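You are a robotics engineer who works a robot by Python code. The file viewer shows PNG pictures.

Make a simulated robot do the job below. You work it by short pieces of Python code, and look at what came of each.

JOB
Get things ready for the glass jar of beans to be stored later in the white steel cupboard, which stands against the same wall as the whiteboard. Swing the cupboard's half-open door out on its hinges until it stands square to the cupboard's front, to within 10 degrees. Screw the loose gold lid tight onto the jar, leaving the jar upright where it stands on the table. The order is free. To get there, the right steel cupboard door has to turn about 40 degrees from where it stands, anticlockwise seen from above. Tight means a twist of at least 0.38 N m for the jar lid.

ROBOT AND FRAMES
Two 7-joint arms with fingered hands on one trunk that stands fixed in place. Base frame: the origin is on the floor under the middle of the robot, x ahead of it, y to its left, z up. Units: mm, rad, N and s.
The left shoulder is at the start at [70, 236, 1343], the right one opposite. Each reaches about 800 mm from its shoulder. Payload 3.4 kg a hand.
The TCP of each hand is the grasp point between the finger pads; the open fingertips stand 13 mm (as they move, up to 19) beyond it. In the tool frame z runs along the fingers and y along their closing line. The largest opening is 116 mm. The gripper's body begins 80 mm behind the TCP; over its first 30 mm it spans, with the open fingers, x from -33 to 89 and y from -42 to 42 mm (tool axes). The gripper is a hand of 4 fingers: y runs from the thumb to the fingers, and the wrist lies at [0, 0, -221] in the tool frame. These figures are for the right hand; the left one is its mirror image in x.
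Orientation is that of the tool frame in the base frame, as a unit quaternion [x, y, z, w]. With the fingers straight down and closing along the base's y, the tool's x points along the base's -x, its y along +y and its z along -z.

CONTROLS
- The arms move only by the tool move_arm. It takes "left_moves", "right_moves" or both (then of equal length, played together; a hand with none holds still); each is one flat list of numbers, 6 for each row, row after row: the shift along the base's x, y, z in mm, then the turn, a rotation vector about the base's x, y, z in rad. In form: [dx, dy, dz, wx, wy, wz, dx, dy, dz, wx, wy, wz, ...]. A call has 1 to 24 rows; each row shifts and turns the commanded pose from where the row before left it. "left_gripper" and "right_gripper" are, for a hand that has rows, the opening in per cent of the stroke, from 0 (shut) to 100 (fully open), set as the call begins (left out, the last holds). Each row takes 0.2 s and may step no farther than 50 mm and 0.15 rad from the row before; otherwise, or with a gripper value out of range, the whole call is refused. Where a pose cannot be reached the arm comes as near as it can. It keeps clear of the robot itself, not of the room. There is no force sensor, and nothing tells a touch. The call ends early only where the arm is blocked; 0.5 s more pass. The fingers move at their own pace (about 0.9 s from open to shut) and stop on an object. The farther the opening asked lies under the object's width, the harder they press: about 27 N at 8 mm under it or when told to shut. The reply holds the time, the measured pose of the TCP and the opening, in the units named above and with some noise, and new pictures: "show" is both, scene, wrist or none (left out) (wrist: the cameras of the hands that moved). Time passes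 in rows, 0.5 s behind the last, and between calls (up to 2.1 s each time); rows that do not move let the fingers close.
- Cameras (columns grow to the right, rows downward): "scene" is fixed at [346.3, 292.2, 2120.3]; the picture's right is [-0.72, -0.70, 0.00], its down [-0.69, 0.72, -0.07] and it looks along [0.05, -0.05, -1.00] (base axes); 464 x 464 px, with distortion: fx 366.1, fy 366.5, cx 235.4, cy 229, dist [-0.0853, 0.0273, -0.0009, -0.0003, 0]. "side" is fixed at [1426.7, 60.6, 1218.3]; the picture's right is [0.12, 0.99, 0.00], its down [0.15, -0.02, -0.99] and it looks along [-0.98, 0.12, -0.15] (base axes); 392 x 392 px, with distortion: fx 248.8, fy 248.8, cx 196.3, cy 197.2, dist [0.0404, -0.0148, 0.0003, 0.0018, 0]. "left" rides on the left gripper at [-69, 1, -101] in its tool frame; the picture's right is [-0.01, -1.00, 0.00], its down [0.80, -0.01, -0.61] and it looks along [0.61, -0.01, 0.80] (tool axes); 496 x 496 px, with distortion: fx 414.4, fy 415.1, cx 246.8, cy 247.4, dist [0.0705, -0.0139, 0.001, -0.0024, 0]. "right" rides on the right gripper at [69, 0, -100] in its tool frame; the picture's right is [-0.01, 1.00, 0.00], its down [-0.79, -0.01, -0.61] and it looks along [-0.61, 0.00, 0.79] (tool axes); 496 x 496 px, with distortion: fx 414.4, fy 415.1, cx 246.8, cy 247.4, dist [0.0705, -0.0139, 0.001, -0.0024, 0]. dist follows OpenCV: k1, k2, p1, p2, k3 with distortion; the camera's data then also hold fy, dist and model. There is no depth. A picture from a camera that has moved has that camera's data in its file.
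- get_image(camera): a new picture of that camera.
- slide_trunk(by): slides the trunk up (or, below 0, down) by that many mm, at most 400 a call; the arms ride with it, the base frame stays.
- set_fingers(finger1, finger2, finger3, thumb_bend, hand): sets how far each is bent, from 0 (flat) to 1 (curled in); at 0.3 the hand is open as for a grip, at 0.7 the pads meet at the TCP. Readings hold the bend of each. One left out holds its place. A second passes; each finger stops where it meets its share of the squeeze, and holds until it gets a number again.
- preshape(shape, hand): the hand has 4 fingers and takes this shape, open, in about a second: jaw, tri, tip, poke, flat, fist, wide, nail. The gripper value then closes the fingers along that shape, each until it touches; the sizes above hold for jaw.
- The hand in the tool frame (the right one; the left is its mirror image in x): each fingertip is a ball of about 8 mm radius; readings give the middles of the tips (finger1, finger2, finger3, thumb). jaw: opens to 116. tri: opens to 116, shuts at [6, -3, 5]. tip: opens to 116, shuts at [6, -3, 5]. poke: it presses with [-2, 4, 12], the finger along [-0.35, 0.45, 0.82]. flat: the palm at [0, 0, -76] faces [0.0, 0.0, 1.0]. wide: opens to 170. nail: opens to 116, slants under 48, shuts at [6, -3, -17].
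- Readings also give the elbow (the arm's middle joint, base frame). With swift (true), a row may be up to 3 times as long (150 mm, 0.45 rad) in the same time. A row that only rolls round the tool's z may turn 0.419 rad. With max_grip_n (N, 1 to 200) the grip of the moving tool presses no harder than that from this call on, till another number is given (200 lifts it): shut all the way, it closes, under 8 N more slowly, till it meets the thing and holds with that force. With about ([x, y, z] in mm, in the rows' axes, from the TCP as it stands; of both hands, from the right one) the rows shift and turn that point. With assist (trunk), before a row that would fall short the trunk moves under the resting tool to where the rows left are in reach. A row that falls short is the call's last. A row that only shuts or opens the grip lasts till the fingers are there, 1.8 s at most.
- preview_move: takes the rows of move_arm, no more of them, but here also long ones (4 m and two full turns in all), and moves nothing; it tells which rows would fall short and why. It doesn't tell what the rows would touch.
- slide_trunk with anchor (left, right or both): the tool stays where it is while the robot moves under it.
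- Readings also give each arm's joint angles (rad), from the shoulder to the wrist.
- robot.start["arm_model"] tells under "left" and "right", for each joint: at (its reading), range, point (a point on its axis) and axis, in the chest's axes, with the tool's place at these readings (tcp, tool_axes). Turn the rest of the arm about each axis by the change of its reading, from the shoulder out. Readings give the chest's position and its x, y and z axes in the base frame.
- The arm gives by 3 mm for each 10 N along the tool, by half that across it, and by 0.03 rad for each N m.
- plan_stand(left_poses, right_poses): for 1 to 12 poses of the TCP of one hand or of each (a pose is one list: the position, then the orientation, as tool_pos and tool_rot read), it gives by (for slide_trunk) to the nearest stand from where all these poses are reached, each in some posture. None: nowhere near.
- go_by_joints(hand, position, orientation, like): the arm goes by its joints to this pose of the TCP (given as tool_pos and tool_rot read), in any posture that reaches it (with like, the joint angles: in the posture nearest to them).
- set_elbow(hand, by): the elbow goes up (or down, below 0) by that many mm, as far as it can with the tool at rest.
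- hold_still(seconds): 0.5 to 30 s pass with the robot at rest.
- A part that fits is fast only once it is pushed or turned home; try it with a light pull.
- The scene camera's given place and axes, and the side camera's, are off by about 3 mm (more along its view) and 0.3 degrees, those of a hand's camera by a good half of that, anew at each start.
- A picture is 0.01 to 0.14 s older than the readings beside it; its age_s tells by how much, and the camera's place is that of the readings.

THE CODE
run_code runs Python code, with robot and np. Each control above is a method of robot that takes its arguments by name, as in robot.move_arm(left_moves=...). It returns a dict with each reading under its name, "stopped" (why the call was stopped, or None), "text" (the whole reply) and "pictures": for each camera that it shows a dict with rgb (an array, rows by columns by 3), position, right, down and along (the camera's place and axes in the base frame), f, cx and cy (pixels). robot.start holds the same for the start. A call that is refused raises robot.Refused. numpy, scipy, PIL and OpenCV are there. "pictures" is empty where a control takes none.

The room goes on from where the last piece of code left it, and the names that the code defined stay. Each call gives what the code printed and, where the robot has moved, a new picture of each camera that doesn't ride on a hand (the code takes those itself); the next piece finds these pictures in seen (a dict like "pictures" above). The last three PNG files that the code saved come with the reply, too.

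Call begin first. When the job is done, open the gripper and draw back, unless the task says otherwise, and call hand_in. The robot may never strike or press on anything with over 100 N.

Request:
begin()

```text
The code runs in /workdir/runs/start0.
clock: 0.0
left_tool_pos: [437.6, 351.5, 1277.7]
left_tool_rot: [-0.001, 1.0, -0.001, -0.001]
left_finger_gap: 115.8
left_shape: jaw
left_bend: [0.3, 0.3, 0.3, 0.3]
left_fingertips: [[-18.9, 65.6, 5.4], [19.1, 65.6, 5.0], [19.1, -65.4, 4.3], [-19.5, -66.7, 5.4]]
left_joint angles: [-0.248, 2.293, 0.328, 1.756, -0.885, 1.454, -1.213]
left_elbow: [141.1, 435.0, 1518.9]
right_tool_pos: [569.3, -1.0, 1183.4]
right_tool_rot: [0.0, 1.0, -0.001, 0.0]
right_finger_gap: 116.1
right_shape: jaw
right_bend: [0.3, 0.3, 0.3, 0.3]
right_fingertips: [[18.6, 65.5, 4.6], [-18.8, 66.1, 5.2], [-18.6, -66.4, 5.2], [19.5, -66.1, 5.0]]
right_joint angles: [1.616, -0.005, -1.396, 0.831, -1.656, 1.73, 2.403]
right_elbow: [343.1, -202.8, 1359.2]
trunk travel left (down, up): [-850.0, 90.0]
chest position: [4.1, 1.2, 1344.3]
chest axes: [[1.0, 0.0002, -0.003], [-0.0002, 1.0, -0.0013], [0.003, 0.0013, 1.0]]
at 0 s; pictures: scene, side
```

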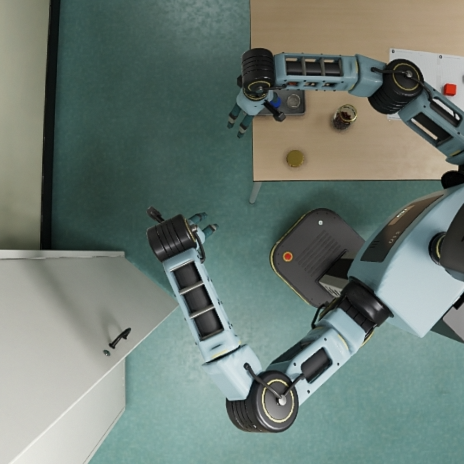

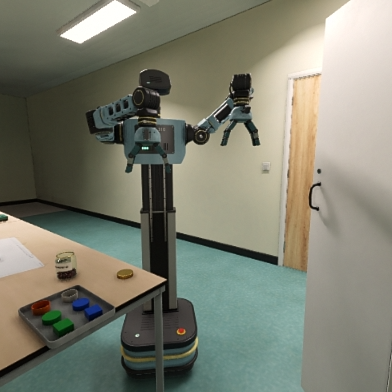

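```python
import numpy as np, cv2
from PIL import Image
print(robot.start.keys())
print(robot.start['arm_model'])
def save(p,name,scale=2,crop=None):
    a=p['rgb'] if isinstance(p,dict) else p
    if crop: a=a[crop[1]:crop[3],crop[0]:crop[2]]
    Image.fromarray(a).resize((int(a.shape[1]*scale),int(a.shape[0]*scale)),Image.LANCZOS).save(name)
r=robot.get_image(camera='scene'); print(r.keys()); print({k:v for k,v in r['pictures']['scene'].items() if k!='rgb'})
S0=r['pictures']['scene']
D0=robot.get_image(camera='side')['pictures']['side']
L0=robot.get_image(camera='left')['pictures']['left']
R0=robot.get_image(camera='right')['pictures']['right']
save(S0,'scene.png',2.5); save(D0,'side.png',3)
save(np.hstack([L0['rgb'],R0['rgb']]),'lr.png',1.5)
```

```text
dict_keys(['stopped', 'text', 'clock', 'left_tool_pos', 'left_tool_rot', 'left_finger_gap', 'left_shape', 'left_bend', 'left_fingertips', 'left_joint angles', 'left_elbow', 'right_tool_pos', 'right_tool_rot', 'right_finger_gap', 'right_shape', 'right_bend', 'right_fingertips', 'right_joint angles', 'right_elbow', 'trunk travel left (down, up)', 'chest position', 'chest axes', 'pictures', 'arm_model'])
{'left': {'at': [-0.24731, 2.29249, 0.32847, 1.7565, -0.88453, 1.45368, -1.21248], 'range': [[-1.15192, 2.96706], [-0.40143, 2.56563], [-2.56563, 2.56563], [0.03491, 2.51327], [-2.86234, 2.86234], [-2.00713, 2.00713], [-3.00197, 3.00197]], 'point': [[66.0, 167.4, 0.5], [66.0, 234.3, 0.6], [79.1, 295.8, 53.3], [137.7, 433.3, 176.4], [237.8, 419.5, 183.5], [429.9, 347.7, 160.2], [430.2, 347.8, 105.2]], 'axis': [[0.0, -1.0, -0.0013], [0.9703, 0.0003, -0.2419], [-0.1598, -0.7498, -0.6421], [0.1411, 0.6264, -0.7666], [-0.9307, 0.3479, 0.113], [0.3505, 0.9366, 0.0033], [-0.0049, -0.0017, 1.0]], 'slides': [False, False, False,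 False, False, False, False], 'tcp': [431.0, 348.0, -61.2], 'tool_axes': [[-1.0, -0.0001, -0.0049], [-0.0001, 1.0, 0.0017], [0.0049, 0.0017, -1.0]]}, 'right': {'at': [1.6167, -0.00559, -1.39591, 0.83113, -1.65632, 1.7291, 2.40402], 'range': [[-1.15192, 2.96706], [-0.40143, 2.56563], [-2.56563, 2.56563], [0.03491, 2.51327], [-2.86234, 2.86234], [-2.00713, 2.00713], [-3.00197, 3.00197]], 'point': [[66.0, -171.0, 0.1], [66.0, -237.9, 0.0], [148.0, -237.4, 4.0], [338.8, -208.1, 18.3], [424.6, -156.0, 31.7], [561.4, -5.2, 65.2], [561.7, -5.1, 10.2]], 'axis': [[0.0, -1.0, -0.0013], [0.0488, 0.0013, -0.9988], [0.9988, 0.0056, 0.0488], [-0.0471, -0.1753, 0.9834], [0.6628, 0.731, 0.162], [-0.7405, 0.672, -0.0024], [0.0048, 0.0016, -1.0]], 'slides': [False, False, False, False, False, False, False], 'tcp': [562.4, -4.8, -156.3], 'tool_axes': [[-1.0, -0.0007, -0.0048], [-0.0007, 1.0, 0.0016], [0.0048, 0.0016, -1.0]]}}
dict_keys(['stopped', 'text', 'taken', 'pictures'])
{'position': array([ 346.3,  292.2, 2120.3]), 'right': array([-0.7184, -0.6956,  0.    ]), 'down': array([-0.6942,  0.7168, -0.0656]), 'along': array([ 0.0456, -0.0471, -0.9978]), 'f': 366.1, 'cx': 235.4, 'cy': 229.0, 'fy': 366.5, 'dist': array([-0.0853,  0.0273, -0.0009, -0.0003,  0.    ]), 'model': 'radial', 'age_s': 0.036}
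at 0 s; pictures: scene.png, side.png, lr.png
```

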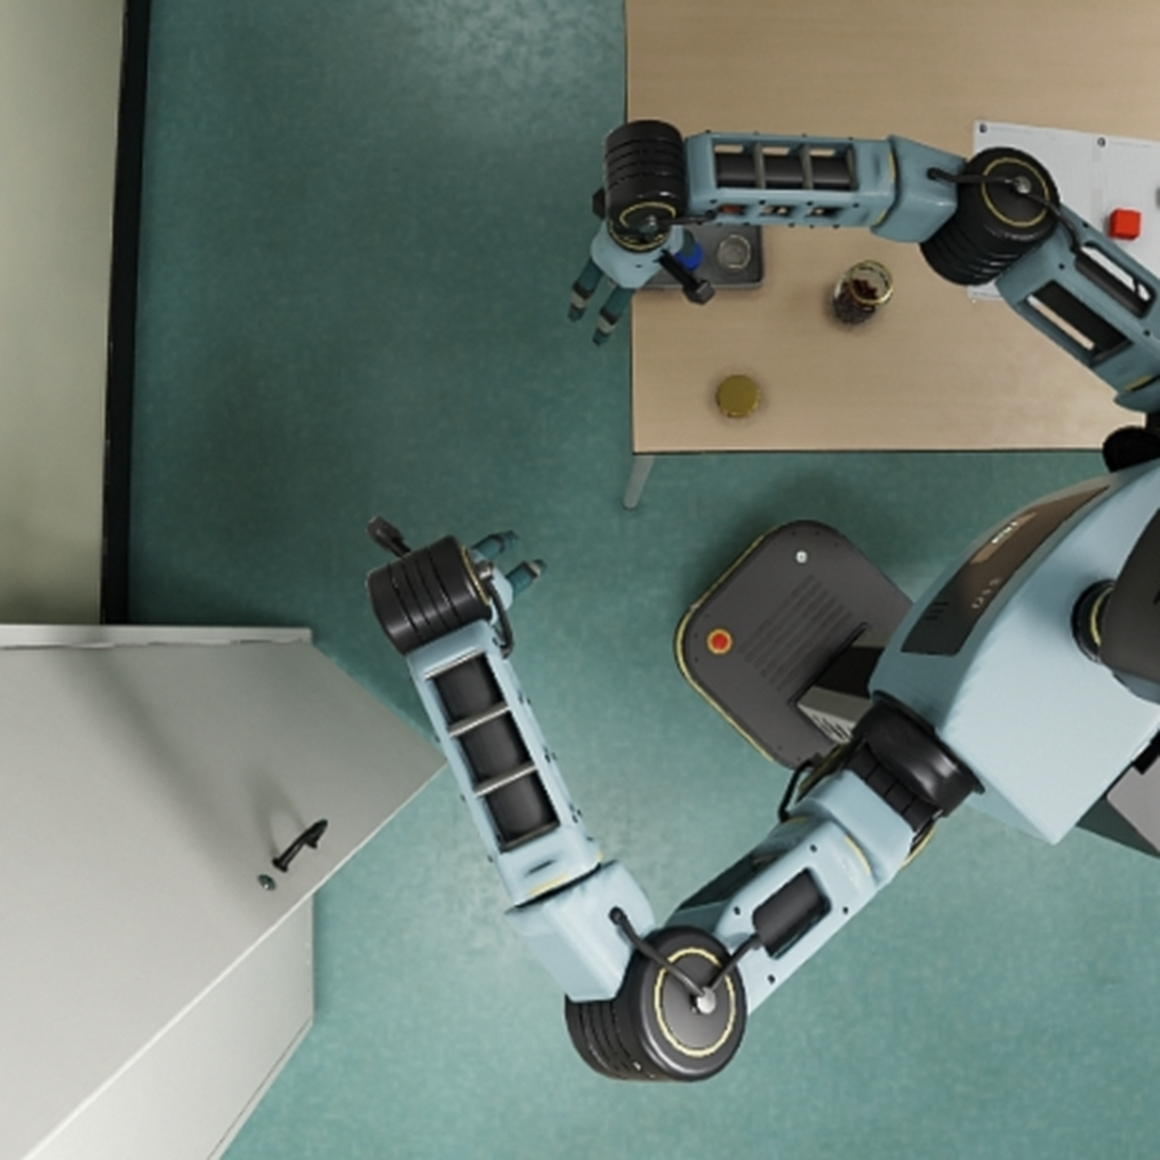

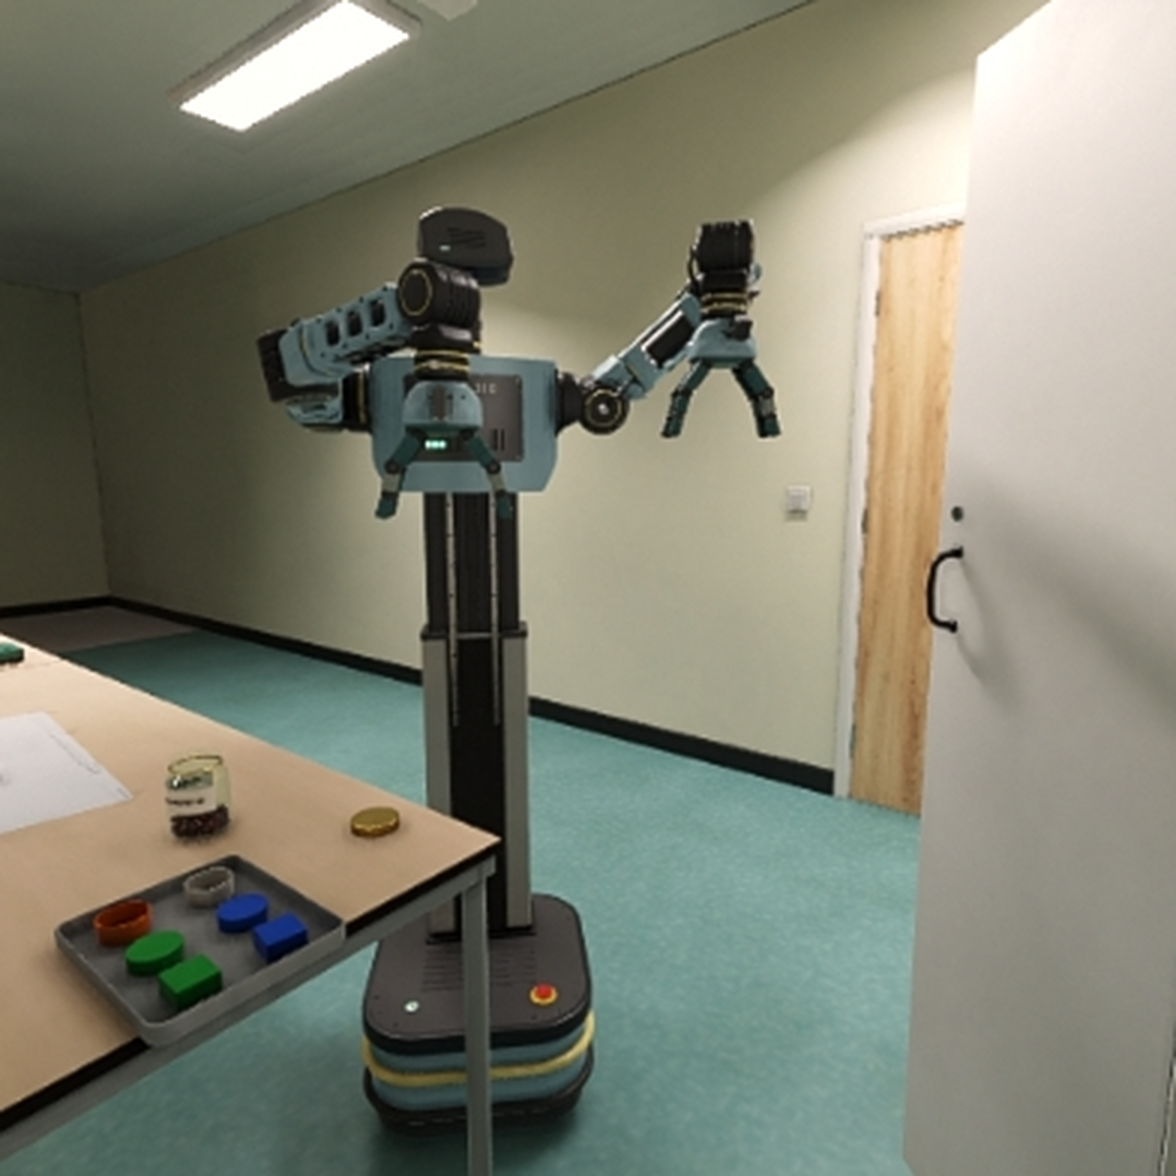

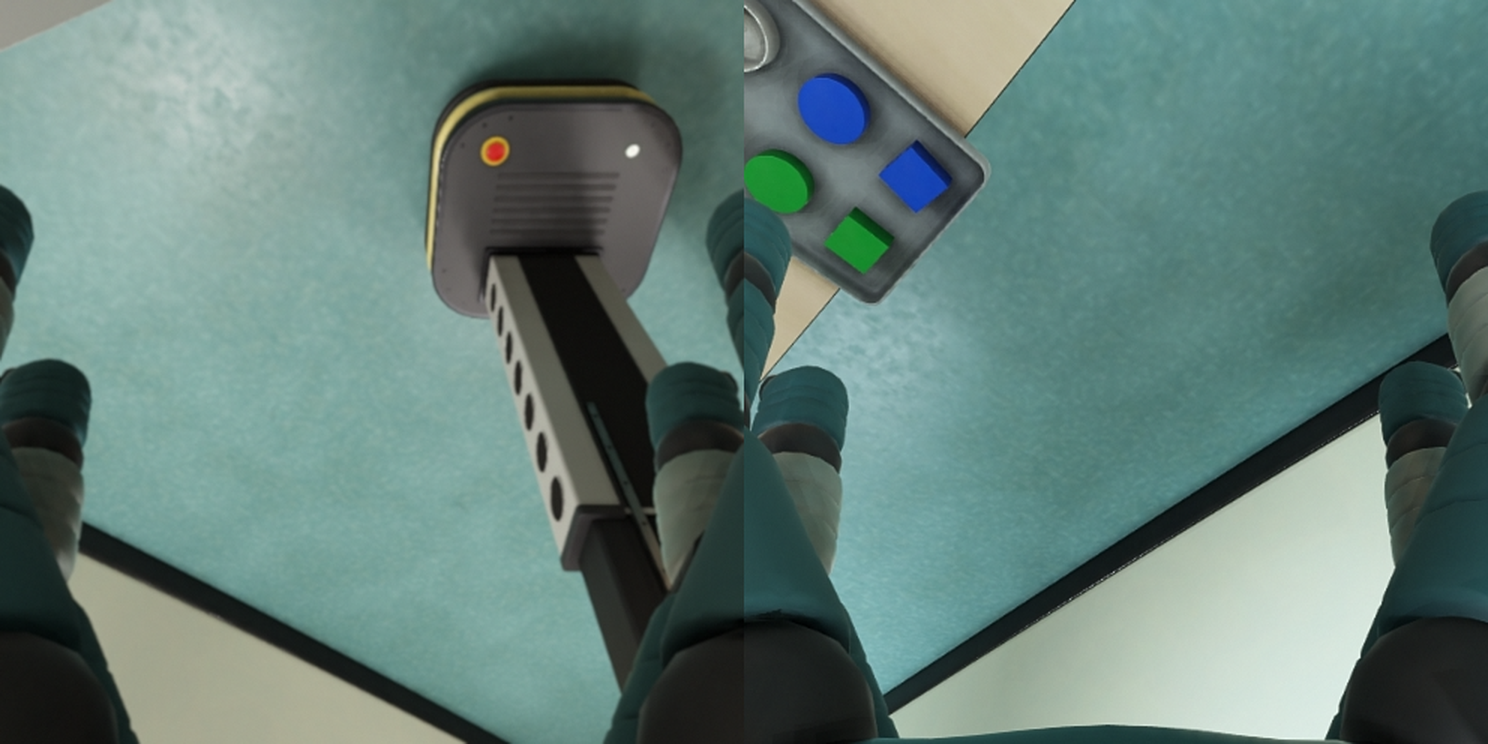

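```python
from scipy.spatial.transform import Rotation as Rot
np.set_printoptions(precision=3,suppress=True,linewidth=150)
def KD(p):
    return np.array([[p['f'],0,p['cx']],[0,p.get('fy',p['f']),p['cy']],[0,0,1.]]),np.array(p['dist'],float)
def CM(p):
    M=np.array([p['right'],p['down'],p['along']],float).T
    u,s,vt=np.linalg.svd(M); return u@vt
def ray(p,u,v):
    K,D=KD(p)
    n=cv2.undistortPointsIter(np.array([[[u,v]]],float),K,D,None,None,(3,50,1e-9))[0,0]
    d=CM(p)@np.array([n[0],n[1],1.]); return np.array(p['position'],float),d/np.linalg.norm(d)
def onz(p,u,v,z):
    o,d=ray(p,u,v); return o+d*(z-o[2])/d[2]
def proj(p,X):
    K,D=KD(p); X=np.atleast_2d(np.array(X,float))
    c=(X-p['position'])@CM(p)
    return cv2.projectPoints(c,np.zeros(3),np.zeros(3),K,D)[0][:,0,:]
def tri(*obs):
    A=np.zeros((3,3));b=np.zeros(3);rs=[]
    for p,u,v in obs:
        o,d=ray(p,u,v);P=np.eye(3)-np.outer(d,d);A+=P;b+=P@o;rs.append((o,P))
    X=np.linalg.solve(A,b); return X,[round(float(np.linalg.norm(P@(X-o))),1) for o,P in rs]
def sc(x,y,s): return ((x+.5)/s-.5,(y+.5)/s-.5)
print('lid',tri((S0,*sc(738,395,2.5)),(D0,*sc(375,818,3))))
print('jar top',tri((S0,*sc(868,283,2.5)),(D0,*sc(195,765,3))))
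print('table corner',tri((S0,*sc(634,452,2.5)),(D0,*sc(500,840,3))))
print('handle top',tri((S0,*sc(279,864,2.5)),(D0,*sc(958,552,3))))
print('handle bot',tri((S0,*sc(312,842,2.5)),(D0,*sc(953,627,3))))
print('lock',tri((S0,*sc(266,882,2.5)),(D0,*sc(957,513,3))))
print('door bottom', tri((S0,*sc(447,764,2.5)),(D0,*sc(903,1156,3))))
for n,uv in dict(doorfree=(447,764),hinge=(312,642),cabcorner=(311,628),cabfar=(313,1022),cab2=(313,900),wall1=(130,620),wall2=(148,10)).items():
    print(n,onz(S0,*sc(*uv,2.5),0),onz(S0,*sc(*uv,2.5),60))
save(S0,'a.png',8,(270,80,390,190)); save(D0,'b.png',8,(40,230,170,310)); save(S0,'c.png',5,(0,230,200,464))
```

```text
lid (array([ 434.583, -120.557,  757.622]), [3.4, 3.4])
jar top (array([ 407.215, -354.553,  834.562]), [1.9, 1.9])
table corner (array([489.125,  49.272, 742.306]), [2.5, 2.5])
handle top (array([ 414.815,  713.729, 1108.776]), [0.1, 0.1])
handle bot (array([413.068, 713.711, 997.826]), [1.9, 1.9])
lock (array([ 407.36 ,  713.067, 1164.522]), [0.8, 0.8])
door bottom (array([370.893, 717.529,  81.403]), [1.7, 1.7])
doorfree [372.5   736.174   0.   ] [371.759 723.61   60.   ]
hinge [795.424 756.537   0.   ] [782.715 743.397  60.   ]
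cabcorner [820.132 735.175   0.   ] [806.724 722.64   60.   ]
cabfar [ 179.126 1381.875    0.   ] [ 183.856 1351.039   60.   ]
cab2 [ 375.619 1179.007    0.   ] [ 374.79  1153.912   60.   ]
wall1 [1145.121 1026.372    0.   ] [1122.516 1005.597   60.   ]
wall2 [2238.682  -55.761    0.   ] [2185.132  -45.914   60.   ]
at 0 s; pictures: a.png, b.png, c.png
```

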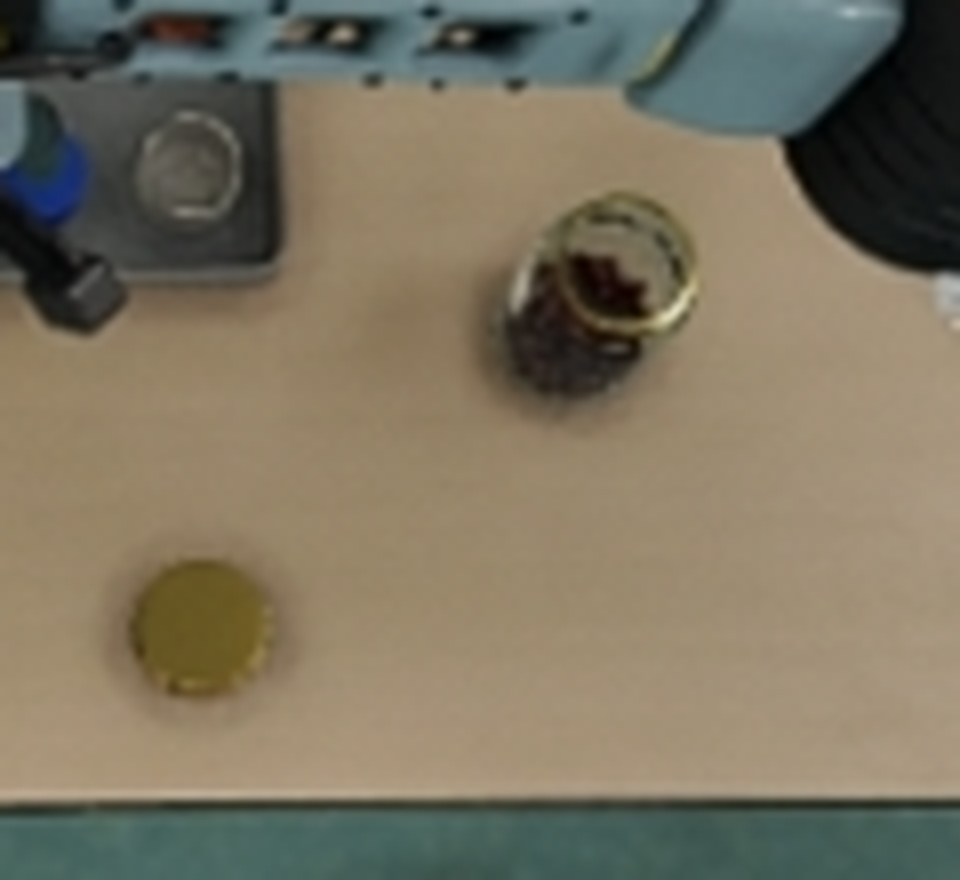

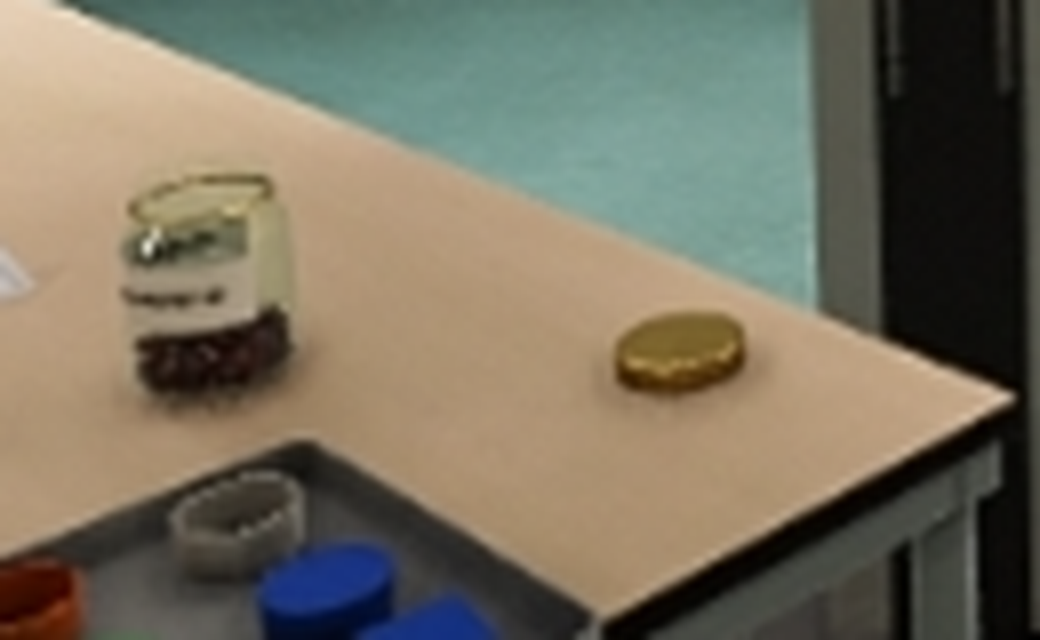

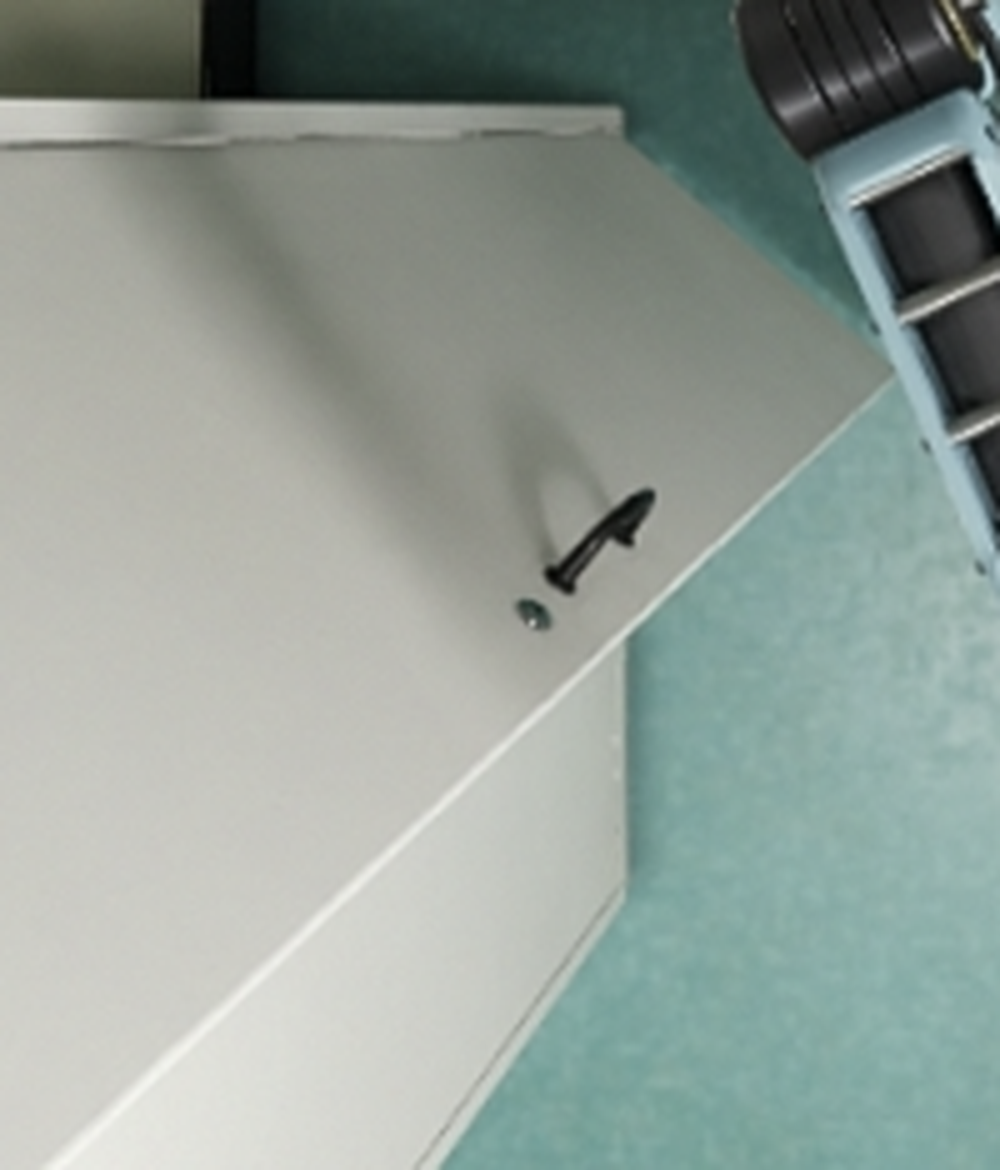

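```python
AM=robot.start['arm_model']
st=robot.start
def fk(h,q,chest=None):
    m=AM[h]; R=np.eye(3); t=np.zeros(3); pts=[]
    for i in range(7):
        a=np.array(m['axis'][i]);a=a/np.linalg.norm(a);p=np.array(m['point'][i])
        pts.append(R@p+t)
        Ri=Rot.from_rotvec(a*(q[i]-m['at'][i])).as_matrix()
        t=R@(p-Ri@p)+t; R=R@Ri
    c=np.array(chest if chest is not None else st['chest position'])
    return R@np.array(m['tcp'])+t+c, R@np.array(m['tool_axes']).T, np.array(pts)+c
def down(yaw):  # tool straight down, yaw deg anticlockwise from the start orientation
    return (Rot.from_euler('z',yaw,degrees=True)*Rot.from_quat([0,1,0,0]))
def side(yaw,tilt,xdown=True):
    y,t=np.radians([yaw,tilt]); z=np.array([np.cos(t)*np.cos(y),np.cos(t)*np.sin(y),-np.sin(t)])
    x=np.array([0,0,-1.]) if xdown else np.array([0,0,1.]); x=x-z*(x@z); x/=np.linalg.norm(x)
    return Rot.from_matrix(np.array([x,np.cross(z,x),z]).T)
def pose(p,R): return [float(v) for v in p]+[float(v) for v in R.as_quat()]
from scipy.optimize import least_squares
def ik(h,p,R,q0,chest=None,w=0.5):
    rg=np.array(AM[h]['range']); q0=np.clip(q0,rg[:,0]+.03,rg[:,1]-.03)
    def f(q):
        P,M,_=fk(h,q,chest)
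        return np.r_[P-p,200*Rot.from_matrix(M@R.as_matrix().T).as_rotvec(),w*(q-q0)]
    s=least_squares(f,q0,bounds=(rg[:,0]+.02,rg[:,1]-.02))
    return s.x,np.linalg.norm(s.fun[:6]),fk(h,s.x,chest)[2]
for yaw in (-45,-60,-75):
    print(yaw,robot.plan_stand(left_poses=[pose([407,-354,782],side(yaw,10))],right_poses=[pose([407,-354,835],down(0)),pose([435,-120,755],down(0))])['text'])
for cz in (1150,1100,1050,1000):
  for yaw in (-50,-60,-75):
    q,e,pts=ik('left',np.array([407,-354,782]),side(yaw,10),np.array([1,0.3,0.5,1,0,0,0.]),[4,1,cz])
    print(cz,yaw,q,round(e,1),pts[3],pts[5])
```

```text
-45 by: None
-60 by: None
-75 by: -400.0
1150 -50 [ 0.556 -0.381 -1.57   0.832  1.986  0.464  0.296] 19.1 [198.9   107.194 944.156] [ 269.517 -167.016  831.058]
1150 -60 [ 0.609 -0.381 -1.569  0.761  1.688  0.296  0.61 ] 9.3 [209.758 107.184 951.352] [ 297.428 -156.871  826.623]
1150 -75 [ 0.608 -0.381 -1.351  0.665  2.842 -0.226 -0.766] 10.1 [214.672 107.812 954.482] [ 346.252 -136.769  828.646]
1100 -50 [ 0.464 -0.381 -1.366  0.99  -0.962 -0.437  2.982] 8.0 [184.798 107.756 885.659] [ 268.593 -179.434  826.741]
1100 -60 [ 0.42  -0.381 -1.203  0.954 -0.874 -0.152  2.731] 0.1 [179.449 108.977 882.176] [ 298.058 -165.08   820.571]
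1100 -75 [ 0.808 -0.309 -1.61   0.863  0.756  0.121  1.684] 0.0 [251.835 125.024 926.187] [ 350.64  -143.373  820.495]
1050 -50 [ 0.492 -0.381 -1.346  1.12  -0.765 -0.521  2.774] 0.0 [191.133 107.862 839.101] [ 266.916 -186.896  820.504]
1050 -60 [ 0.351 -0.381 -1.097  1.155 -0.203 -0.267  1.929] 0.0 [166.971 110.129 825.712] [ 298.079 -165.106  820.497]
1050 -75 [ 0.415 -0.381 -0.956  1.081  1.059 -0.376  0.63 ] 0.0 [184.638 112.065 833.076] [ 350.676 -143.361  820.465]
1000 -50 [ 0.508 -0.381 -1.295  1.266 -0.564 -0.61   2.532] 0.0 [195.799 108.19  791.642] [ 266.92  -186.903  820.495]
1000 -60 [ 0.381 -0.381 -1.092  1.298 -0.104 -0.421  1.852] 0.0 [173.824 110.185 778.761] [ 298.076 -165.117  820.489]
1000 -75 [ 0.431 -0.381 -0.943  1.231  0.802 -0.481  0.92 ] 0.0 [188.303 112.258 784.937] [ 350.678 -143.363  820.469]
at 0 s; pictures: scene, side
```

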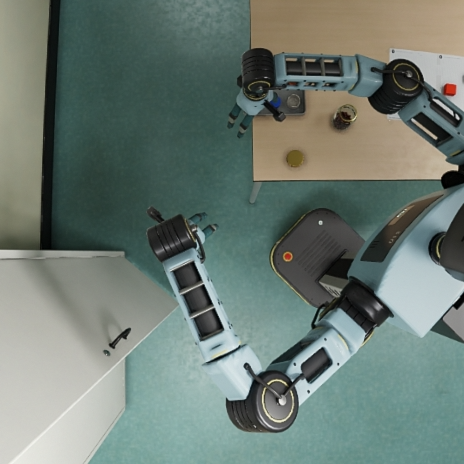

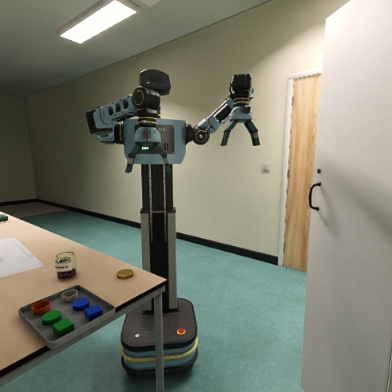

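```python
for yaw in (-60,-68,-75,-82,-90,-100):
    out=[]
    for tilt in (5,10,15,20,30):
        out.append(robot.plan_stand(left_poses=[pose([407,-354,782],side(yaw,tilt))])['by'])
    print(yaw,out)
for yaw in (-180,-135,-90,-45,0,45,90,135):
    print(yaw,robot.plan_stand(right_poses=[pose([407,-354,835],down(yaw))])['by'],robot.plan_stand(right_poses=[pose([435,-120,755],down(yaw))])['by'])
```

```text
-60 [-700.0, None, -300.0, -400.0, None]
-68 [-400.0, -400.0, -400.0, -400.0, -300.0]
-75 [-400.0, -400.0, -400.0, -400.0, -300.0]
-82 [-400.0, -400.0, -400.0, -400.0, -300.0]
-90 [-400.0, -400.0, -400.0, -400.0, -300.0]
-100 [-400.0, -400.0, -400.0, -400.0, None]
-180 0.0 -100.0
-135 0.0 -100.0
-90 0.0 -100.0
-45 0.0 -100.0
0 0.0 -100.0
45 0.0 -100.0
90 0.0 -100.0
135 0.0 -100.0
at 0 s; pictures: scene, side
```

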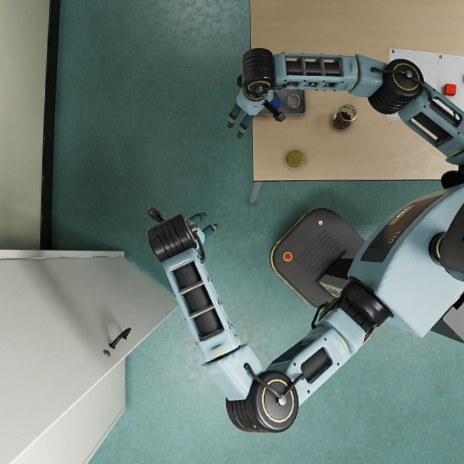

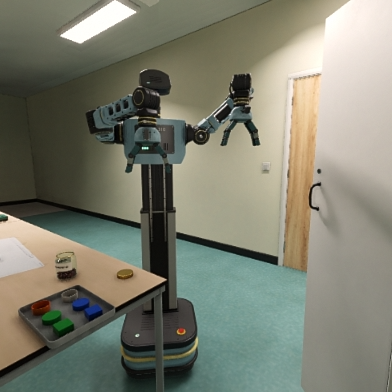

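```python
cur=dict(st)
def upd(r):
    global cur
    for k,v in r.items():
        if k not in('pictures',): cur[k]=v
    return r
def P(h): return np.array(cur[h+'_tool_pos'],float)
def Q(h): return Rot.from_quat(cur[h+'_tool_rot'])
def J(h): return np.array(cur[h+'_joint angles'])
cmd={h:[P(h),Q(h)] for h in('left','right')}
def rep(h):
    e=(Q(h)*cmd[h][1].inv()).as_rotvec()
    print(h,'pos',P(h),'dpos',P(h)-cmd[h][0],'drot',e,'gap',cur[h+'_finger_gap'],'q',J(h),'elb',cur[h+'_elbow'],'chest',cur['chest position'][2],'stop',cur['stopped'])
def rows_to(p0,R0,p,R,step=30,astep=0.12,n=None):
    d=np.array(p,float)-p0; w=(R*R0.inv()).as_rotvec()
    n=n or max(1,int(np.ceil(max(np.linalg.norm(d)/step,np.linalg.norm(w)/astep))))
    return [list(np.r_[d/n,w/n]) for _ in range(n)]
def play(h,rows,grip=None,quiet=False,**kw):
    for i in range(0,len(rows),24):
        ch=rows[i:i+24]
        a={h+'_moves':[float(v) for r_ in ch for v in r_]}
        if grip is not None and i==0: a[h+'_gripper']=float(grip)
        r=upd(robot.move_arm(**a,**kw))
        for r_ in ch:
            cmd[h][0]=cmd[h][0]+np.array(r_[:3]); cmd[h][1]=Rot.from_rotvec(r_[3:])*cmd[h][1]
        if r['stopped']:
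            print('STOPPED',r['text']); rep(h); cmd[h]=[P(h),Q(h)]; return r
    if not quiet: rep(h)
    return r
def go(h,p=None,R=None,grip=None,step=30,astep=0.12,n=None,**kw):
    p=cmd[h][0] if p is None else p; R=cmd[h][1] if R is None else R
    return play(h,rows_to(*cmd[h],p,R,step,astep,n),grip,**kw)
def prev(h,*wps):
    p0,R0=cmd[h]; rows=[]
    for p,R in wps:
        rows+=rows_to(p0,R0,p,R,n=1); p0,R0=np.array(p,float),R
    r=robot.preview_move(**{h+'_moves':[float(v) for r_ in rows for v in r_]}); print(r['text']); return r
def sync():
    for h in cmd: cmd[h]=[P(h),Q(h)]
def pic(c): return robot.get_image(camera=c)['pictures'][c]
r=upd(robot.slide_trunk(by=-200)); print(r['text']); sync()
prev('right',([435,-120,900],down(0)))
```

```text
clock: 2.8
left_tool_pos: [438.1, 351.4, 1079.4]
left_tool_rot: [-0.001, 1.0, -0.001, -0.001]
left_finger_gap: 115.8
left_shape: jaw
left_bend: [0.3, 0.3, 0.3, 0.3]
left_fingertips: [[-18.9, 65.6, 5.4], [19.1, 65.6, 5.0], [19.1, -65.4, 4.3], [-19.5, -66.7, 5.4]]
left_joint angles: [-0.25, 2.292, 0.332, 1.756, -0.885, 1.456, -1.211]
left_elbow: [143.8, 435.1, 1319.1]
right_tool_pos: [569.6, -2.6, 985.3]
right_tool_rot: [0.0, 1.0, -0.001, -0.001]
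right_finger_gap: 116.1
right_shape: jaw
right_bend: [0.3, 0.3, 0.3, 0.3]
right_fingertips: [[18.6, 65.5, 4.6], [-18.8, 66.1, 5.2], [-18.6, -66.4, 5.2], [19.5, -66.1, 5.0]]
right_joint angles: [1.62, -0.009, -1.4, 0.824, -1.651, 1.73, 2.402]
right_elbow: [343.0, -204.4, 1161.0]
trunk travel left (down, up): [-650.0, 290.0]
chest position: [3.6, 1.7, 1145.2]
chest axes: [[1.0, 0.0, -0.0033], [0.0, 1.0, -0.0015], [0.0033, 0.0015, 1.0]]
every row is in reach
right fingertips at the last pose, as now bent (base frame): [[414.0, -55.0, 894.0], [452.0, -55.0, 894.0], [452.0, -187.0, 894.0], [414.0, -187.0, 894.0]]
at 3 s; pictures: scene, side
```

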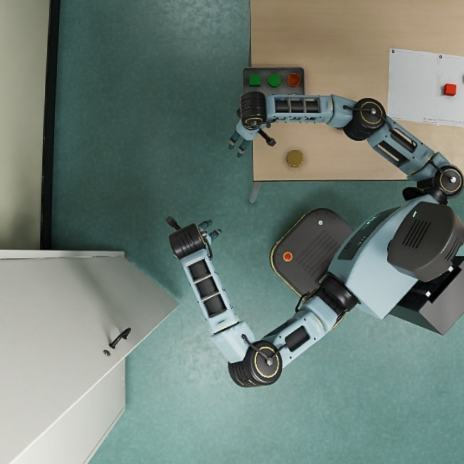

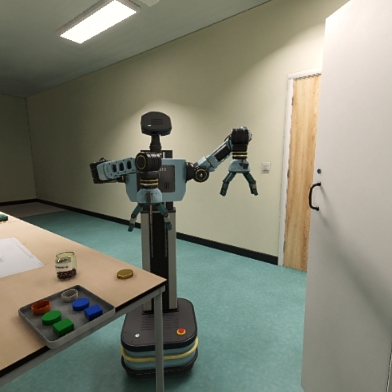

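```python
go('right',[435,-120,900],down(0))
go('right',[435,-120,830],down(0))
LA=pic('right')
go('right',[435,-120,830],down(90),astep=0.2)
LB=pic('right')
go('right',[435,-120,830],down(180),astep=0.2)
LC=pic('right')
save(LA,'a.png',2);save(LB,'b.png',2);save(LC,'c.png',2)
```

```text
right pos [ 435.8 -119.5  899.8] dpos [ 0.8  0.5 -0.2] drot [-0.    -0.002  0.002] gap 116.1 q [ 1.388  0.705 -1.436  1.911 -1.7    1.63   2.763] elb [295.7, -393.7, 1105.9] chest 1145.0 stop None
right pos [ 434.6 -119.4  830.3] dpos [-0.4  0.6  0.3] drot [-0.    -0.002  0.002] gap 116.1 q [ 1.272  0.691 -1.515  1.866 -1.833  1.506  2.747] elb [289.3, -386.2, 1079.7] chest 1145.0 stop None
right pos [ 433.8 -120.8  828.5] dpos [-1.2 -0.8 -1.5] drot [-0.     0.006 -0.004] gap 116.1 q [ 1.33   0.693 -1.587  1.859 -1.794  1.463  1.183] elb [294.9, -389.6, 1089.1] chest 1145.0 stop None
right pos [ 434.8 -121.3  829.3] dpos [-0.2 -1.3 -0.7] drot [-0.006  0.004  0.   ] gap 116.1 q [ 1.403  0.688 -1.667  1.861 -1.754  1.421 -0.377] elb [297.8, -388.6, 1101.7] chest 1144.5 stop None
at 11 s; pictures: scene, side, a.png, b.png, c.png
```

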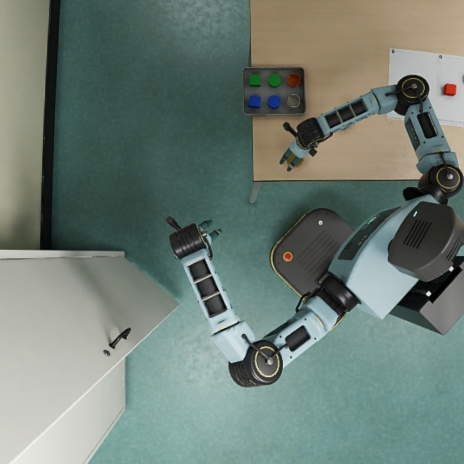

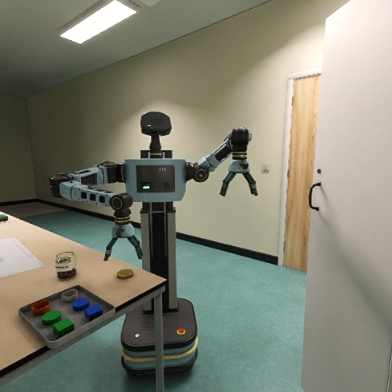

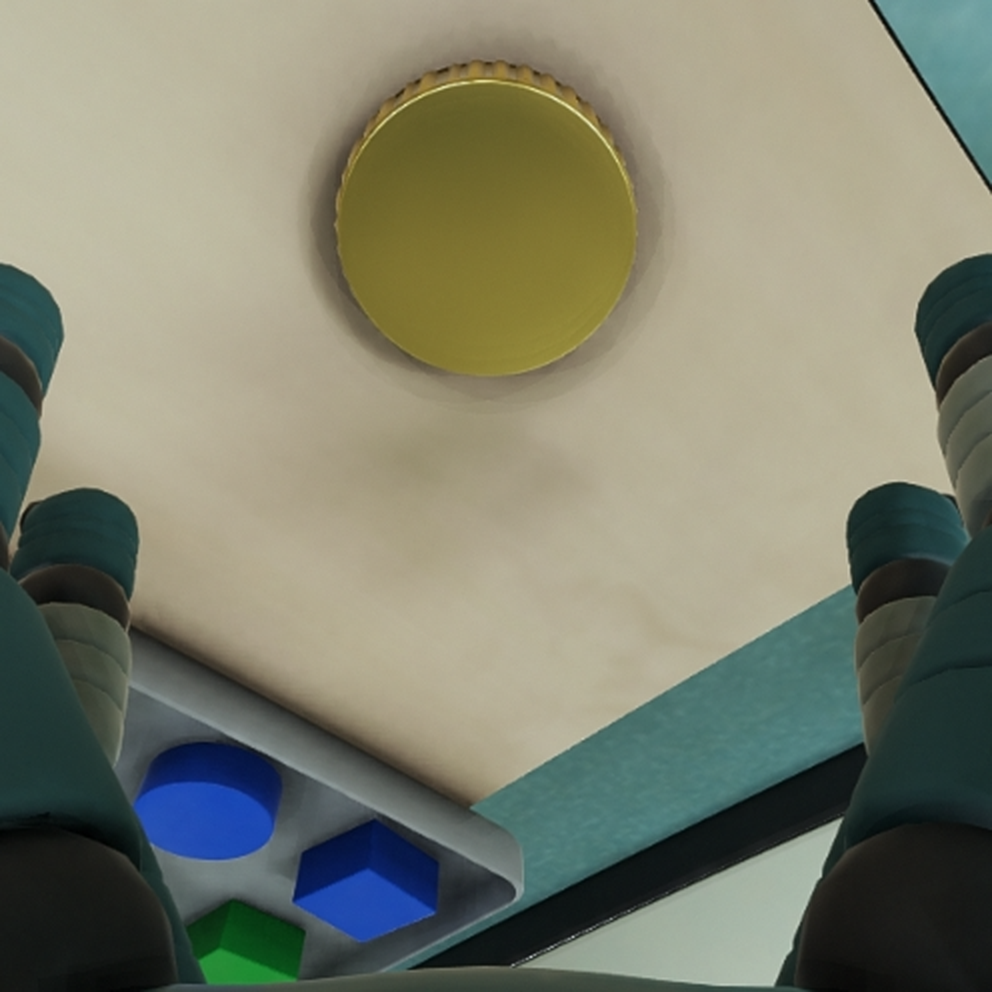

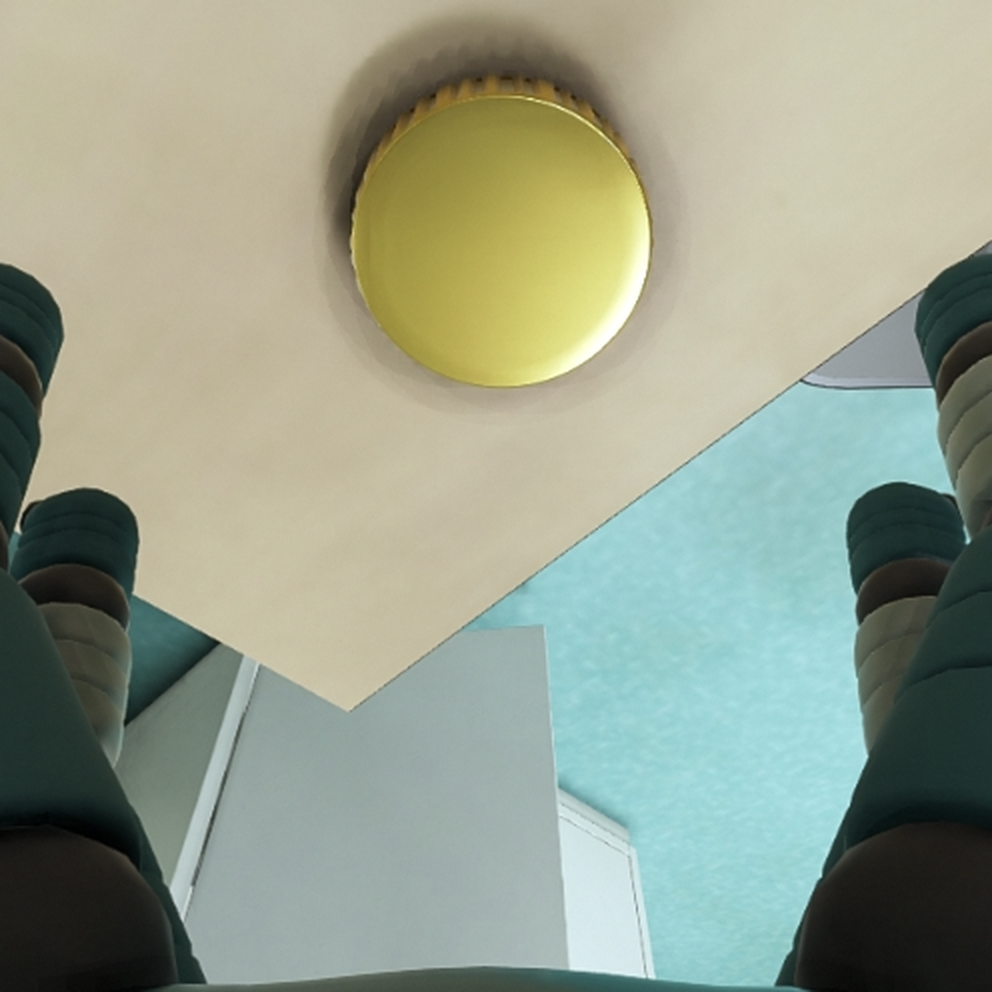

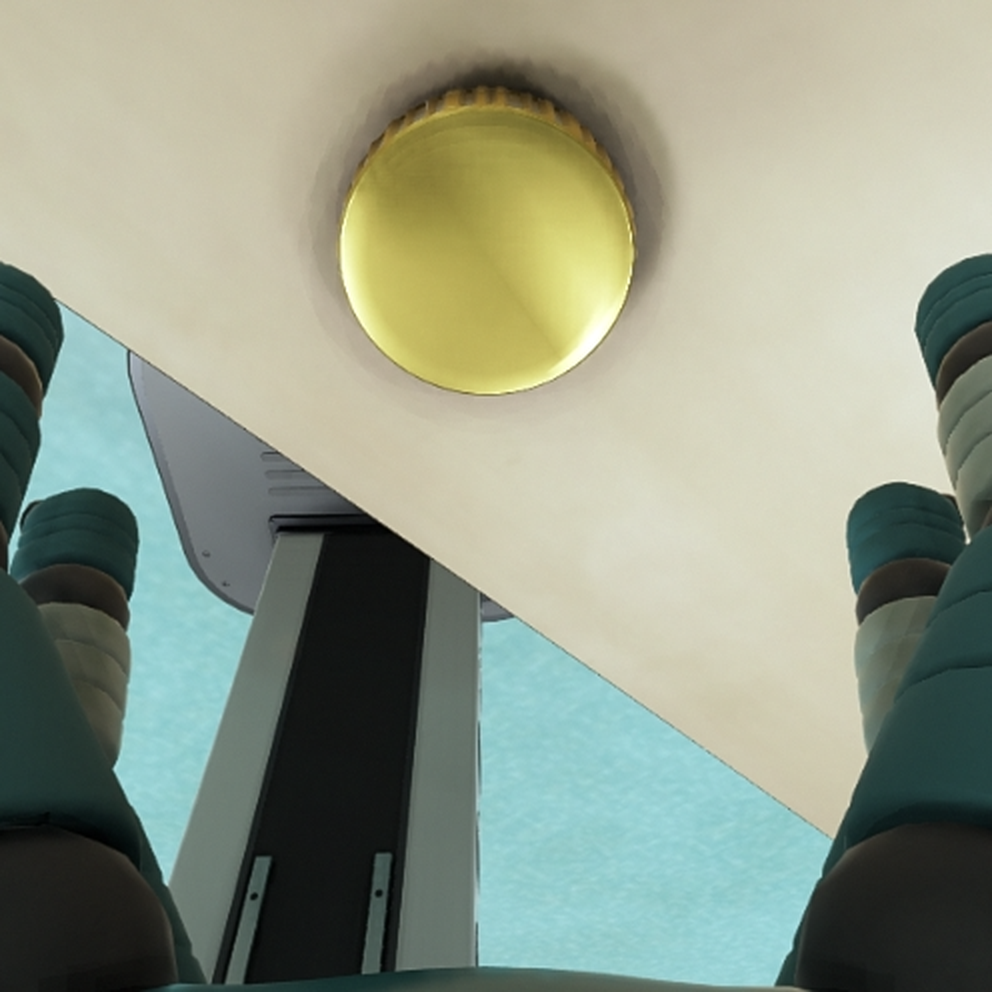

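```python
def fitc(obs,x0,fixz=None):
    def f(x):
        out=[]
        for p,pts in obs:
            for u,v in pts:
                X=onz(p,u,v,x[2] if fixz is None else fixz); out.append(np.hypot(*(X[:2]-x[:2]))-x[3])
        return out
    s=least_squares(f,x0); return s.x,np.std(s.fun)
def S(l,s=2): return [sc(x,y,s) for x,y in l]
oA=(LA,S([(487,80),(338,228),(636,228),(487,376),(380,122),(594,123),(382,334),(591,334)]))
oB=(LB,S([(502,96),(355,240),(651,240),(502,386)]))
oC=(LC,S([(487,108),(341,252),(633,252),(487,394)]))
x,e=fitc([oA,oB,oC],[435,-120,757,32]); print(x,e)
for o in(oA,oB,oC): print(fitc([o],x,x[2]))
# skirt bottom
for p,uv in((LA,(487,60)),(LB,(502,76)),(LC,(487,88))):
    print([ (z,round(float(np.hypot(*(onz(p,*sc(*uv,2),z)[:2]-x[:2]))),1)) for z in (738,741,744,747)])
print('corner',tri((LB,*sc(351,711,2)),(S0,*sc(634,452,2.5)),(D0,*sc(500,840,3))))
lid=x
go('right',[435,-120,910],down(180))
go('right',[407,-354,910],down(180))
JC=pic('right')
go('right',None,down(90),astep=0.2)
JB=pic('right')
go('right',None,down(0),astep=0.2)
JA=pic('right')
save(JA,'a.png',2);save(JB,'b.png',2);save(JC,'c.png',2)
```

```text
[ 430.543 -121.106  756.491   31.572] 0.4251157447926025
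(array([ 430.246, -121.341,  756.411,   31.729]), np.float64(0.16545606893960388))
(array([ 431.272, -120.602,  756.542,   31.412]), np.float64(0.08287895041634115))
(array([ 430.48 , -121.165, -122.889,   31.407]), np.float64(0.0667185857120871))
[(738, 31.8), (741, 32.4), (744, 32.9), (747, 33.4)]
[(738, 30.6), (741, 31.2), (744, 31.8), (747, 32.3)]
[(738, 31.0), (741, 31.6), (744, 32.2), (747, 32.9)]
corner (array([487.564,  49.352, 741.6  ]), [1.7, 3.0, 2.4])
right pos [ 432.9 -118.6  909.8] dpos [-2.1  1.4 -0.2] drot [-0.004  0.004 -0.004] gap 116.1 q [ 1.571  0.71  -1.602  1.922 -1.583  1.545 -0.356] elb [296.1, -395.4, 1142.5] chest 1142.6 stop None
right pos [ 407.4 -353.4  908.9] dpos [ 0.4  0.6 -1.1] drot [-0.004  0.006 -0.004] gap 116.1 q [ 1.522  1.421 -1.557  2.026 -1.593  1.548 -0.962] elb [139.3, -502.6, 1140.1] chest 1144.5 stop None
right pos [ 404.4 -354.9  909. ] dpos [-2.6 -0.9 -1. ] drot [0.004 0.004 0.001] gap 116.1 q [ 1.449  1.428 -1.482  2.026 -1.595  1.552  0.597] elb [138.4, -503.3, 1138.5] chest 1144.5 stop None
right pos [ 404.6 -354.   909.8] dpos [-2.4  0.  -0.2] drot [-0.002  0.002 -0.   ] gap 116.1 q [ 1.398  1.428 -1.44   2.032 -1.609  1.546  2.175] elb [135.8, -502.7, 1139.1] chest 1147.7 stop None
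at 19 s; pictures: scene, side, a.png, b.png, c.png
```

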